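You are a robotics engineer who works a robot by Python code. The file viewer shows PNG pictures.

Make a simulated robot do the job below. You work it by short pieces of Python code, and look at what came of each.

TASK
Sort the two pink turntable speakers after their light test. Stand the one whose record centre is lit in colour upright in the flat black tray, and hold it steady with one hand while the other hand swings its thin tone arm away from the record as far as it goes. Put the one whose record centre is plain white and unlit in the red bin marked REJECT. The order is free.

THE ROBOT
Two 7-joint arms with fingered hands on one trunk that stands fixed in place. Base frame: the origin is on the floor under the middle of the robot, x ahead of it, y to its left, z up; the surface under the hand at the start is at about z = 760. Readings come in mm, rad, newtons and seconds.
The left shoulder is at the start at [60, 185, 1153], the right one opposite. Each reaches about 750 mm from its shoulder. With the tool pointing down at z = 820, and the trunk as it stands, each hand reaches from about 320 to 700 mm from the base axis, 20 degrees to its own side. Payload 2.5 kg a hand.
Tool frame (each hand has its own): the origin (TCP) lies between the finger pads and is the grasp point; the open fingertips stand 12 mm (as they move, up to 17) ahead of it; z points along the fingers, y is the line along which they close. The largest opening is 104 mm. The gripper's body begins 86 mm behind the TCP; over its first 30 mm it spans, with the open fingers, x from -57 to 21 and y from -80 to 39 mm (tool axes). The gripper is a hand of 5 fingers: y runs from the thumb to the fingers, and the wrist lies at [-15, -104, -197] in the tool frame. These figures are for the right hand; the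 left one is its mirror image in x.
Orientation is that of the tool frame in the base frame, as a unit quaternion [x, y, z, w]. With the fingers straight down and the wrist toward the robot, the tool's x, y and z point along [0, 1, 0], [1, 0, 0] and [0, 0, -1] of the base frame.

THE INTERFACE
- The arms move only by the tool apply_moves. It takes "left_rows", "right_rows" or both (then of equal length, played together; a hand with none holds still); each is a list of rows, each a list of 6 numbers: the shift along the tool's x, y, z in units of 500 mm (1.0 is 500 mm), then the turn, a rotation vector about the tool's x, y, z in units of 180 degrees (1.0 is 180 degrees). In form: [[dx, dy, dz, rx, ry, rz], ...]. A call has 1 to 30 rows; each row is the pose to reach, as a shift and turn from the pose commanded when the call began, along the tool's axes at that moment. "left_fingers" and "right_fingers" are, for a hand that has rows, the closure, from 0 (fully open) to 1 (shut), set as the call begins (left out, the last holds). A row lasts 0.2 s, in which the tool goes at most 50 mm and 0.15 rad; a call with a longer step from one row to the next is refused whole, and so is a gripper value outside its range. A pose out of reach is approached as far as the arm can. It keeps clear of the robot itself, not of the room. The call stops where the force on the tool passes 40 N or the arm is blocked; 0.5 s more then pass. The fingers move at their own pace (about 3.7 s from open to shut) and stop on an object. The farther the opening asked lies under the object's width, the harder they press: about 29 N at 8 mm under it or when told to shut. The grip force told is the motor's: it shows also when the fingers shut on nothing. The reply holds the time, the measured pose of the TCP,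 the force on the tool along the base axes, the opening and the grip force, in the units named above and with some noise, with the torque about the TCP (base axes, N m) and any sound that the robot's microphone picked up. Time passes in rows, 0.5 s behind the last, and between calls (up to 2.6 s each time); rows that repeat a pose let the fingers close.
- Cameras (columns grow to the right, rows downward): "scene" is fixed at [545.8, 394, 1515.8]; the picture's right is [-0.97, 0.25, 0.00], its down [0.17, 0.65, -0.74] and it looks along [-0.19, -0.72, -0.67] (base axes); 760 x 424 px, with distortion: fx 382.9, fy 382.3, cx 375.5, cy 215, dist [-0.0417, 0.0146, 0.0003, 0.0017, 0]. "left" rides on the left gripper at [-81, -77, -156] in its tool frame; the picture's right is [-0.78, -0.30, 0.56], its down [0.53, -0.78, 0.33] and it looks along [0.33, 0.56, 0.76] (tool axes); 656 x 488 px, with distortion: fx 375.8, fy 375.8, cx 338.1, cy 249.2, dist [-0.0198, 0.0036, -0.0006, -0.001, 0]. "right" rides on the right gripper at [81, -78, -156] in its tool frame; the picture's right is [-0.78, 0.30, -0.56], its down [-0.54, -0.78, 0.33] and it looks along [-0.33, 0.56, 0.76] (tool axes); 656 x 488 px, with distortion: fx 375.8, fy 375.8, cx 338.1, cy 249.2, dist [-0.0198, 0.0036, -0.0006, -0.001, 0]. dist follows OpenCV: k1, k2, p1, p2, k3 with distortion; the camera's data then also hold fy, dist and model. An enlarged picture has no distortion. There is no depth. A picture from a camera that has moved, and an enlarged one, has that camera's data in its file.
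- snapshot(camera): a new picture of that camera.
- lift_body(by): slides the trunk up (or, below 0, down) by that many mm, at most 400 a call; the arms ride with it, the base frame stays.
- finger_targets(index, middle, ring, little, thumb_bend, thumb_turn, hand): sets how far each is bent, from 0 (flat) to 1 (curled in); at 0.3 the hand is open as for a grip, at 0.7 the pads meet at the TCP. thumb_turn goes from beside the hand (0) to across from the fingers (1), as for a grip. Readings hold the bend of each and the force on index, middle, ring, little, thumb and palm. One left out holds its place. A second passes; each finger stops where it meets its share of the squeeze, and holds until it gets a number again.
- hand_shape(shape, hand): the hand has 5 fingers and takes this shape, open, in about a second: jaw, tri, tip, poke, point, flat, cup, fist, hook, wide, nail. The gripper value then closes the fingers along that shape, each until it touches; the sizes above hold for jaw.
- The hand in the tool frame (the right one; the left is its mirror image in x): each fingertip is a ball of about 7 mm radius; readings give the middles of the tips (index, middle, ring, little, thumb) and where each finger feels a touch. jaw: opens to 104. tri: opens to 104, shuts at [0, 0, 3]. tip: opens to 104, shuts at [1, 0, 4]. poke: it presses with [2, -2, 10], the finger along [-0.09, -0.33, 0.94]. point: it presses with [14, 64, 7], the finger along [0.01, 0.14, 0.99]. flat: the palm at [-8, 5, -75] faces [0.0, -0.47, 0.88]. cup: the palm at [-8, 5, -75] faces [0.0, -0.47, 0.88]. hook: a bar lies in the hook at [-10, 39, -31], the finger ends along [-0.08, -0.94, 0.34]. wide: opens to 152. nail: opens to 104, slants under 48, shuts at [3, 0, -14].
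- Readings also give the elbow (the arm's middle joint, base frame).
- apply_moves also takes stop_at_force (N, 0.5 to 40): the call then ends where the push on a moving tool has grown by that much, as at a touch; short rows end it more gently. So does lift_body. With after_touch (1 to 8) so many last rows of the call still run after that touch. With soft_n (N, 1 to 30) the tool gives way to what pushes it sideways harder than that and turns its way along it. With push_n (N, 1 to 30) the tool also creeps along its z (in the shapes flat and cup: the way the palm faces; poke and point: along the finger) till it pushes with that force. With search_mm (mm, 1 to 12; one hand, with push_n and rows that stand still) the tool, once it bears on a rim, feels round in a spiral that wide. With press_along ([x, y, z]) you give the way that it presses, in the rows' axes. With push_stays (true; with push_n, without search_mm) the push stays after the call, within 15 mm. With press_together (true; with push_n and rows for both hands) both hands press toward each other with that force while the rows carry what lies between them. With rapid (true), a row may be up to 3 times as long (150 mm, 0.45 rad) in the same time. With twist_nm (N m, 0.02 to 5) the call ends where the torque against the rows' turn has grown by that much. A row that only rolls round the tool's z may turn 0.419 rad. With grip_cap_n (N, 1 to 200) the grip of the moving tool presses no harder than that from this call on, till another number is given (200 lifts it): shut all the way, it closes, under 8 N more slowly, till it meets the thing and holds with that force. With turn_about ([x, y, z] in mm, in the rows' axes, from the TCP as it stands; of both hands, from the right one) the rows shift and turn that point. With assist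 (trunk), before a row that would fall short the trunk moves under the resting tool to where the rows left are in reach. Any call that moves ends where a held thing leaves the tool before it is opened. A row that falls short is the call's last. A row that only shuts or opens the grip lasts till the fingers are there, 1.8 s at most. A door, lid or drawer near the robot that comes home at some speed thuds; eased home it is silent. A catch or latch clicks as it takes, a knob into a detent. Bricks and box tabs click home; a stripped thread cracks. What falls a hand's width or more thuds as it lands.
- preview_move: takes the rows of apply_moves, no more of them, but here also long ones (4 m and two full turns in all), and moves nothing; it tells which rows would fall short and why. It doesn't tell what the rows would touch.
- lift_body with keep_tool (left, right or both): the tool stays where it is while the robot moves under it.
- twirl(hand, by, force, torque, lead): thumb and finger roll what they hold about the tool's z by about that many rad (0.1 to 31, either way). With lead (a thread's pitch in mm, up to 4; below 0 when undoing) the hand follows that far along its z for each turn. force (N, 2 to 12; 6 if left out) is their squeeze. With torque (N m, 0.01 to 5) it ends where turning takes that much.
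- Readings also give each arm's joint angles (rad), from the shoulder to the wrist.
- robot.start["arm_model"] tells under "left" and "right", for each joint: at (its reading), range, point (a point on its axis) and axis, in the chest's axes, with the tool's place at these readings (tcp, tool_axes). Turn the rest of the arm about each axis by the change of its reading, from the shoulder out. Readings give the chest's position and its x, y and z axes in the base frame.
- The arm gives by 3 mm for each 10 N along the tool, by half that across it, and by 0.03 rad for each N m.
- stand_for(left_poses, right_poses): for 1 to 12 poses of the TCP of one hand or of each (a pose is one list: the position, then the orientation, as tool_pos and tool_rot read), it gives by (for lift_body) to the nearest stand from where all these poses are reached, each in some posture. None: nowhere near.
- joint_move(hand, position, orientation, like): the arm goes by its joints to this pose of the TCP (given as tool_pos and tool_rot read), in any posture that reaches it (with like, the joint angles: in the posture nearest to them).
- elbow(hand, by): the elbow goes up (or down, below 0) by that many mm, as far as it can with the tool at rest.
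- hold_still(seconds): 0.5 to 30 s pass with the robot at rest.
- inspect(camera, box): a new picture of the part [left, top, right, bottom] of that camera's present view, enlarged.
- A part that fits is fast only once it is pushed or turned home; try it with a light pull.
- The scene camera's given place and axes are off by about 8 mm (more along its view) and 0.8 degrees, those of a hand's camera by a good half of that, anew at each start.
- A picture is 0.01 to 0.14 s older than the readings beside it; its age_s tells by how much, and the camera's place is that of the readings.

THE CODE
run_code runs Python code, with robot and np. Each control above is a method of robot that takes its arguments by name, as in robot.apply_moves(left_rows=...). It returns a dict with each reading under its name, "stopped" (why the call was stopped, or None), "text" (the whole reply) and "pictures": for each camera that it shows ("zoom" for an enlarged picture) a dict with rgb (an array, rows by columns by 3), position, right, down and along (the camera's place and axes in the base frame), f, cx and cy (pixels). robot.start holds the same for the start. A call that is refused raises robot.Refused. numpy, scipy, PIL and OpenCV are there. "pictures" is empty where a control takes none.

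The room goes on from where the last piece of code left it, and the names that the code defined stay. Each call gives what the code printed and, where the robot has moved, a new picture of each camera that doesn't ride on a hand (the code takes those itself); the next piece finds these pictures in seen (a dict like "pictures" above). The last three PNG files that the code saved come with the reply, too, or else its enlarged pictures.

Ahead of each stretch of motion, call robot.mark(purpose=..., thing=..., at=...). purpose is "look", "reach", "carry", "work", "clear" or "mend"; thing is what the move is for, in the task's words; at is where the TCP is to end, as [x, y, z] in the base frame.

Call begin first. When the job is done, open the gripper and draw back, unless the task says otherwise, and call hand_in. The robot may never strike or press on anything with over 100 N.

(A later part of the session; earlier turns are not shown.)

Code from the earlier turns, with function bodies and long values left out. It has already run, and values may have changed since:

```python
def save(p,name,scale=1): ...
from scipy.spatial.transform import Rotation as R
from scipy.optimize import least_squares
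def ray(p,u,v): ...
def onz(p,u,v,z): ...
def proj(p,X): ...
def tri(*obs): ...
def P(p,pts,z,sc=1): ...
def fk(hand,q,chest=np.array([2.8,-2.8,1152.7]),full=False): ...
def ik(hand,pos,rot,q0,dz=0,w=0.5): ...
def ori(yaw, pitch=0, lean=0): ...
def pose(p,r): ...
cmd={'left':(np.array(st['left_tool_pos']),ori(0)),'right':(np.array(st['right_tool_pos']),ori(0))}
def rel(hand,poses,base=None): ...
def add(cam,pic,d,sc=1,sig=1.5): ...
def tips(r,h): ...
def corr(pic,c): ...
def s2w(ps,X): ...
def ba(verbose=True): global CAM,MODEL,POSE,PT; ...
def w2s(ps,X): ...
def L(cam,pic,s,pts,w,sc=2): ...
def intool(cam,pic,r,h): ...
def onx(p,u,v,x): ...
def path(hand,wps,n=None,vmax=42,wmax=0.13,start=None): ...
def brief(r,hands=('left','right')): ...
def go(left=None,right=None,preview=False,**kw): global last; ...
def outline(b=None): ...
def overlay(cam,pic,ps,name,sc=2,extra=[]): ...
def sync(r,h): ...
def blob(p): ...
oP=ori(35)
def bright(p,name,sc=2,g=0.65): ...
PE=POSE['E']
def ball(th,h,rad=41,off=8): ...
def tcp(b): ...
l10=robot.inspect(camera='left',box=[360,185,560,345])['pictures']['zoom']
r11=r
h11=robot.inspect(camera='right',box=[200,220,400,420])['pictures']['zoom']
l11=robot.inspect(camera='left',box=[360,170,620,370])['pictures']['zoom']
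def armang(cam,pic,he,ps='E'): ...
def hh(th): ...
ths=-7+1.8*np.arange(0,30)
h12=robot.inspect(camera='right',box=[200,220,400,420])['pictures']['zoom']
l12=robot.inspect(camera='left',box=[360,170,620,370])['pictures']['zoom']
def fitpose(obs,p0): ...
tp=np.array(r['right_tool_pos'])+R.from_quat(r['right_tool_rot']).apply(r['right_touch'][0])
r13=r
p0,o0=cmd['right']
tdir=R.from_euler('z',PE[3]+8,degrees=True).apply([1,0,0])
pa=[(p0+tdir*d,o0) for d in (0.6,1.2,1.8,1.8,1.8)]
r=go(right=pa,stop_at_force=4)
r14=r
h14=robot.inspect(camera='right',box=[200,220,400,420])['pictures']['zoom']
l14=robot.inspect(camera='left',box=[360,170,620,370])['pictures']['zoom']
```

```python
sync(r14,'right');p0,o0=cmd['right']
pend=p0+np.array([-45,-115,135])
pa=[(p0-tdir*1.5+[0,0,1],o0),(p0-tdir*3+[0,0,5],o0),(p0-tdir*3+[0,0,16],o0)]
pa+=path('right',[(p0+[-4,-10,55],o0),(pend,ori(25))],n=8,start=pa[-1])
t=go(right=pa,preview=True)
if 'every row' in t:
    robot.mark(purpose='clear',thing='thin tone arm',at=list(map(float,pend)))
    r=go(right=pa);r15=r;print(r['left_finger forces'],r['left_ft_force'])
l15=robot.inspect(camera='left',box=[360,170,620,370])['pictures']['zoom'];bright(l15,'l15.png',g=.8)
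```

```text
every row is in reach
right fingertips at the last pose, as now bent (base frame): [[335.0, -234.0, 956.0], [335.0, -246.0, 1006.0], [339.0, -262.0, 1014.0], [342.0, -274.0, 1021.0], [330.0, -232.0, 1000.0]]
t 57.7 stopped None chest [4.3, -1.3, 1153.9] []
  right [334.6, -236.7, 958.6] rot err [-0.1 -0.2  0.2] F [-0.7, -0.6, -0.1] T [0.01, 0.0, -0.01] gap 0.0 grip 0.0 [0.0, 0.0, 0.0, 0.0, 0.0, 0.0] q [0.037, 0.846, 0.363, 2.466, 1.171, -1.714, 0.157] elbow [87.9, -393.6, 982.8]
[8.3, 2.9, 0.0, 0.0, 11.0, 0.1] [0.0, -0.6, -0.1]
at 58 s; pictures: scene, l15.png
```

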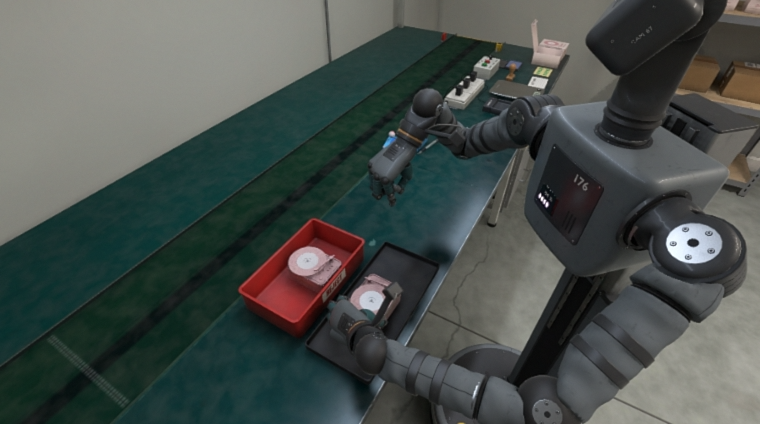

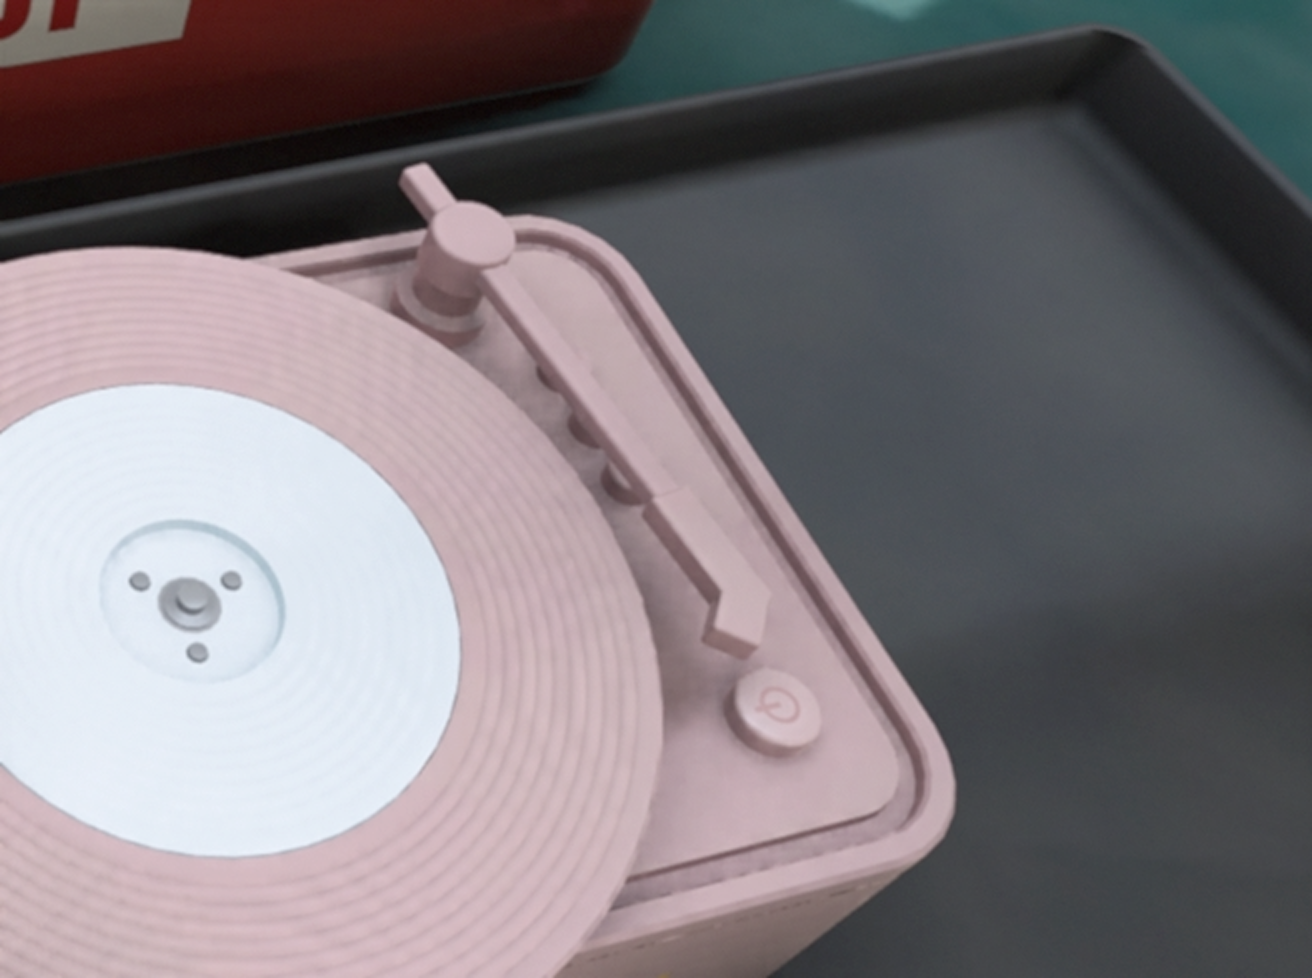

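```python
sync(r15,'left');p0,o0=cmd['left']
pend=p0-o0.apply([0,0,175])+[0,15,20]
robot.mark(purpose='clear',thing='lit pink turntable speaker in the flat black tray',at=list(map(float,pend)))
r=go(left=[cmd['left']],left_fingers=0)
print(r['left_fingertips'])
if r['left_finger_force']<1:
    pa=path('left',[(p0-o0.apply([0,0,60]),o0),(pend,o0)],n=9)
    t=go(left=pa,preview=True)
    if 'every row' in t: r=go(left=pa)
    r=robot.hand_shape(shape='jaw',hand='right');brief(r)
l16=robot.snapshot(camera='left')['pictures']['left'];save(l16,'l16.png',2)
s16=robot.inspect(camera='scene',box=[225,205,455,395])['pictures']['zoom'];save(s16,'s16.png',2)
s17=robot.inspect(camera='scene',box=[280,240,410,330])['pictures']['zoom'];save(s17,'s17.png',2)
```

```text
t 59.2 stopped None chest [4.3, -1.2, 1153.9] []
  left [437.5, -79.0, 795.2] rot err [0.  0.  0.1] F [-0.6, 0.2, -0.2] T [-0.01, -0.01, 0.0] gap 99.6 grip 0.0 [0.0, 0.1, 0.0, 0.0, 0.0, 0.0] q [0.862, 0.325, -1.176, 1.164, 1.71, -0.829, -0.166] elbow [265.1, 253.1, 990.7]
[[-6.7, 57.7, 2.4], [11.4, 59.2, 3.9], [28.7, 60.0, -0.7], [43.5, 57.0, -18.9], [-0.2, -59.8, 1.6]]
every row is in reach
left fingertips at the last pose, as now bent (base frame): [[552.0, -29.0, 951.0], [561.0, -21.0, 940.0], [573.0, -11.0, 932.0], [588.0, 8.0, 937.0], [472.0, 58.0, 948.0]]
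t 61.3 stopped None chest [4.0, -0.8, 1153.0] []
  left [515.3, 17.4, 950.6] rot err [0.  0.  0.1] F [-0.5, 0.2, 0.2] T [-0.01, 0.01, 0.0] gap 99.6 grip 0.1 [0.1, 0.0, 0.0, 0.1, 0.0, 0.0] q [1.182, 0.433, -0.993, 1.012, 1.859, -1.251, -0.183] elbow [298.1, 283.8, 1068.9]
t 62.2 stopped None chest [4.1, -0.9, 1153.0] []
  left [515.3, 17.1, 950.5] rot err [0.  0.  0.1] F [0.0, -0.9, 0.1] T [0.03, -0.02, 0.0] gap 99.6 grip 0.1 [0.0, 0.1, 0.0, 0.0, 0.0, 0.0] q [1.182, 0.433, -0.993, 1.012, 1.859, -1.251, -0.183] elbow [298.2, 284.5, 1065.8]
  right [334.7, -236.3, 958.3] rot err [-0.2 -0.1  0.2] F [-0.1, 0.2, 0.6] T [0.01, -0.01, 0.03] gap 96.5 grip 0.1 [0.0, 0.0, 0.1, 0.1, 0.1, 0.1] q [0.038, 0.846, 0.361, 2.466, 1.171, -1.716, 0.157] elbow [83.4, -391.7, 980.4]
at 64 s; pictures: scene, l16.png, s16.png, s17.png
```

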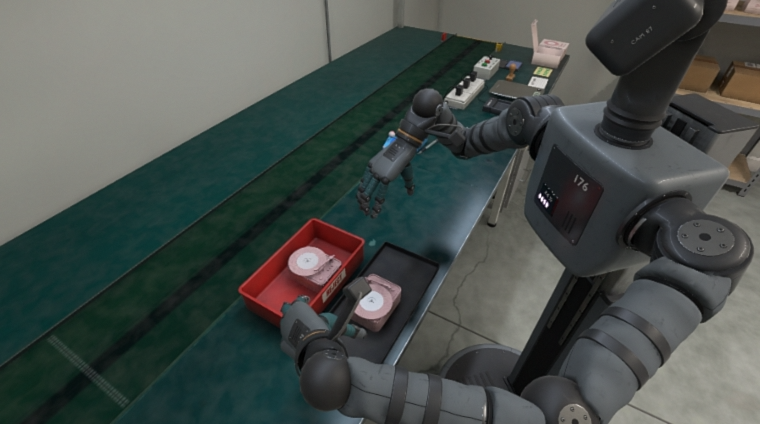

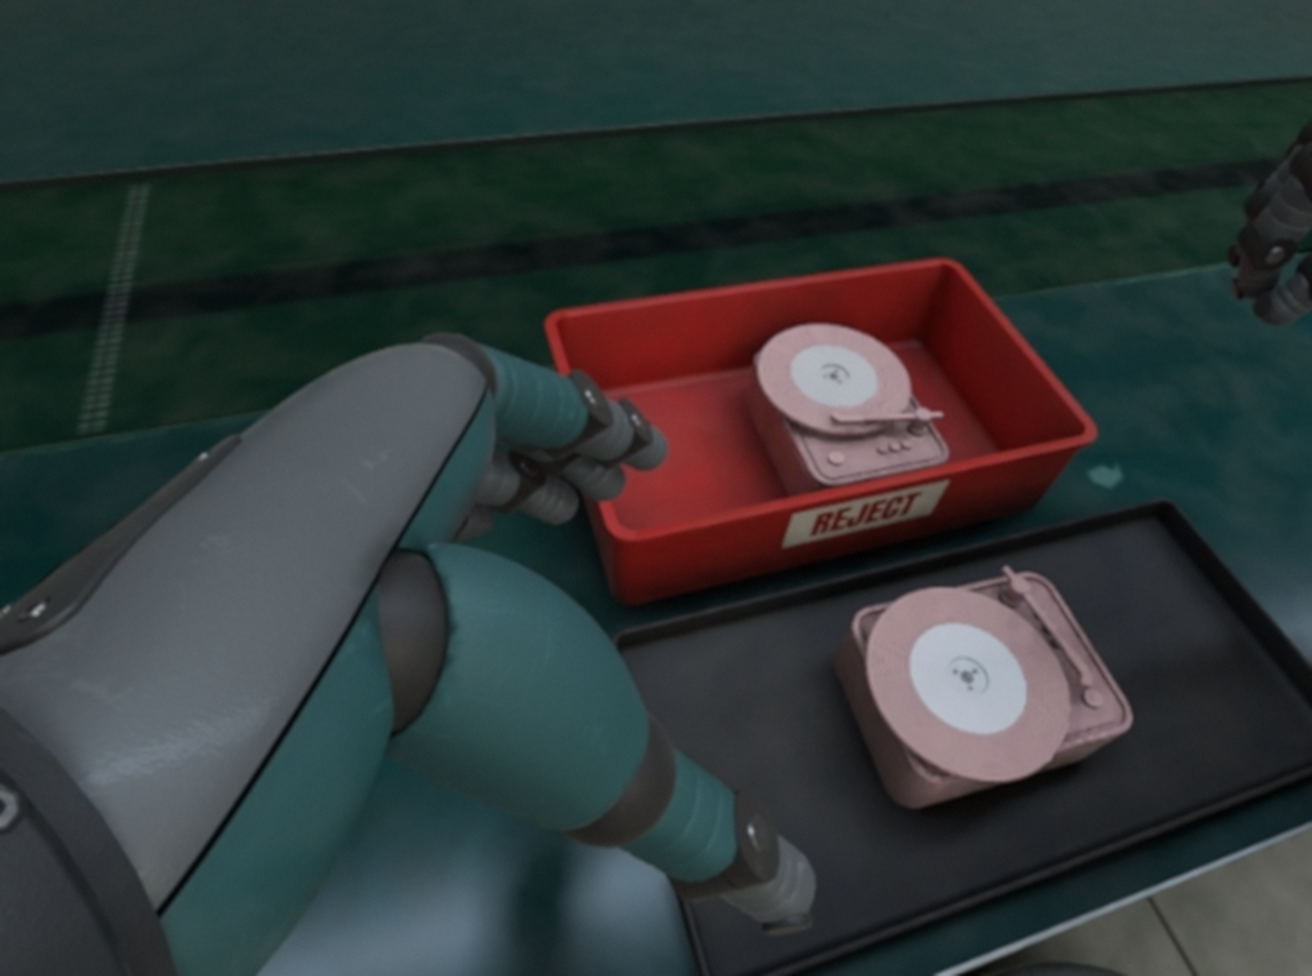

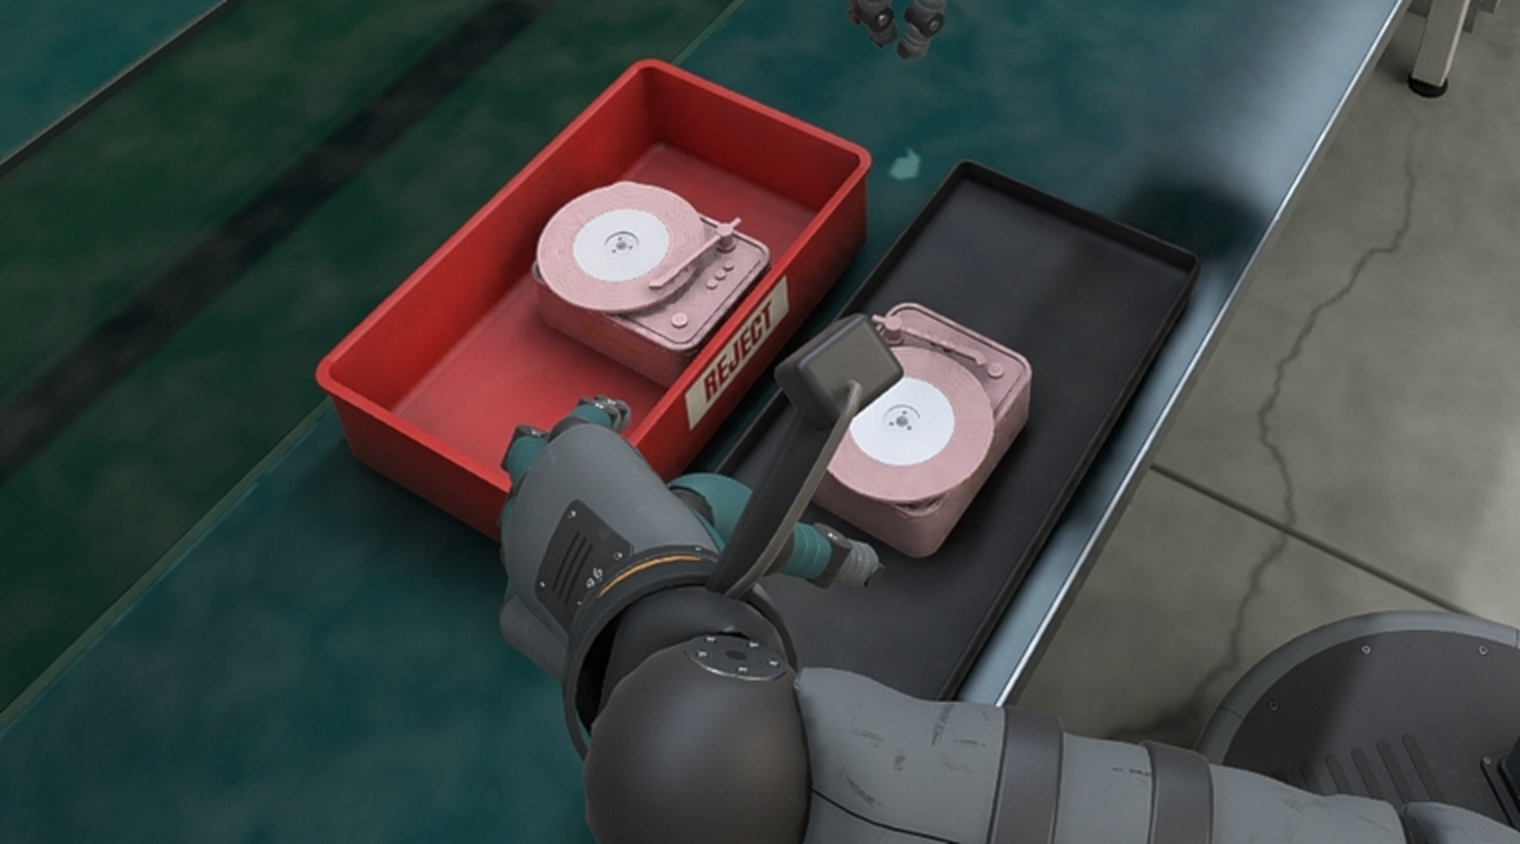

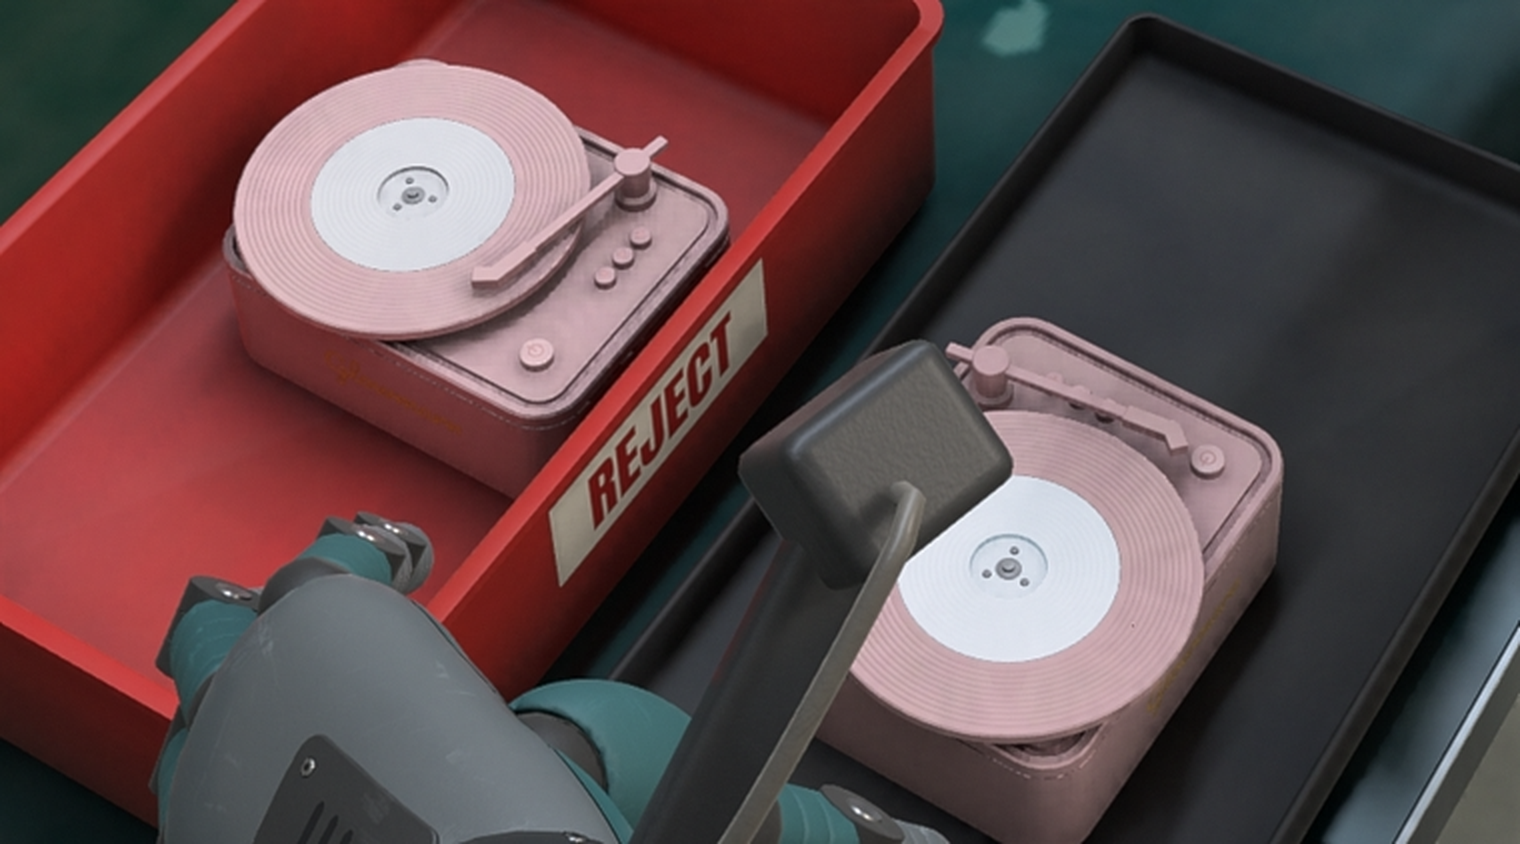

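Request:
hand_in()

```text
Handed in.
```

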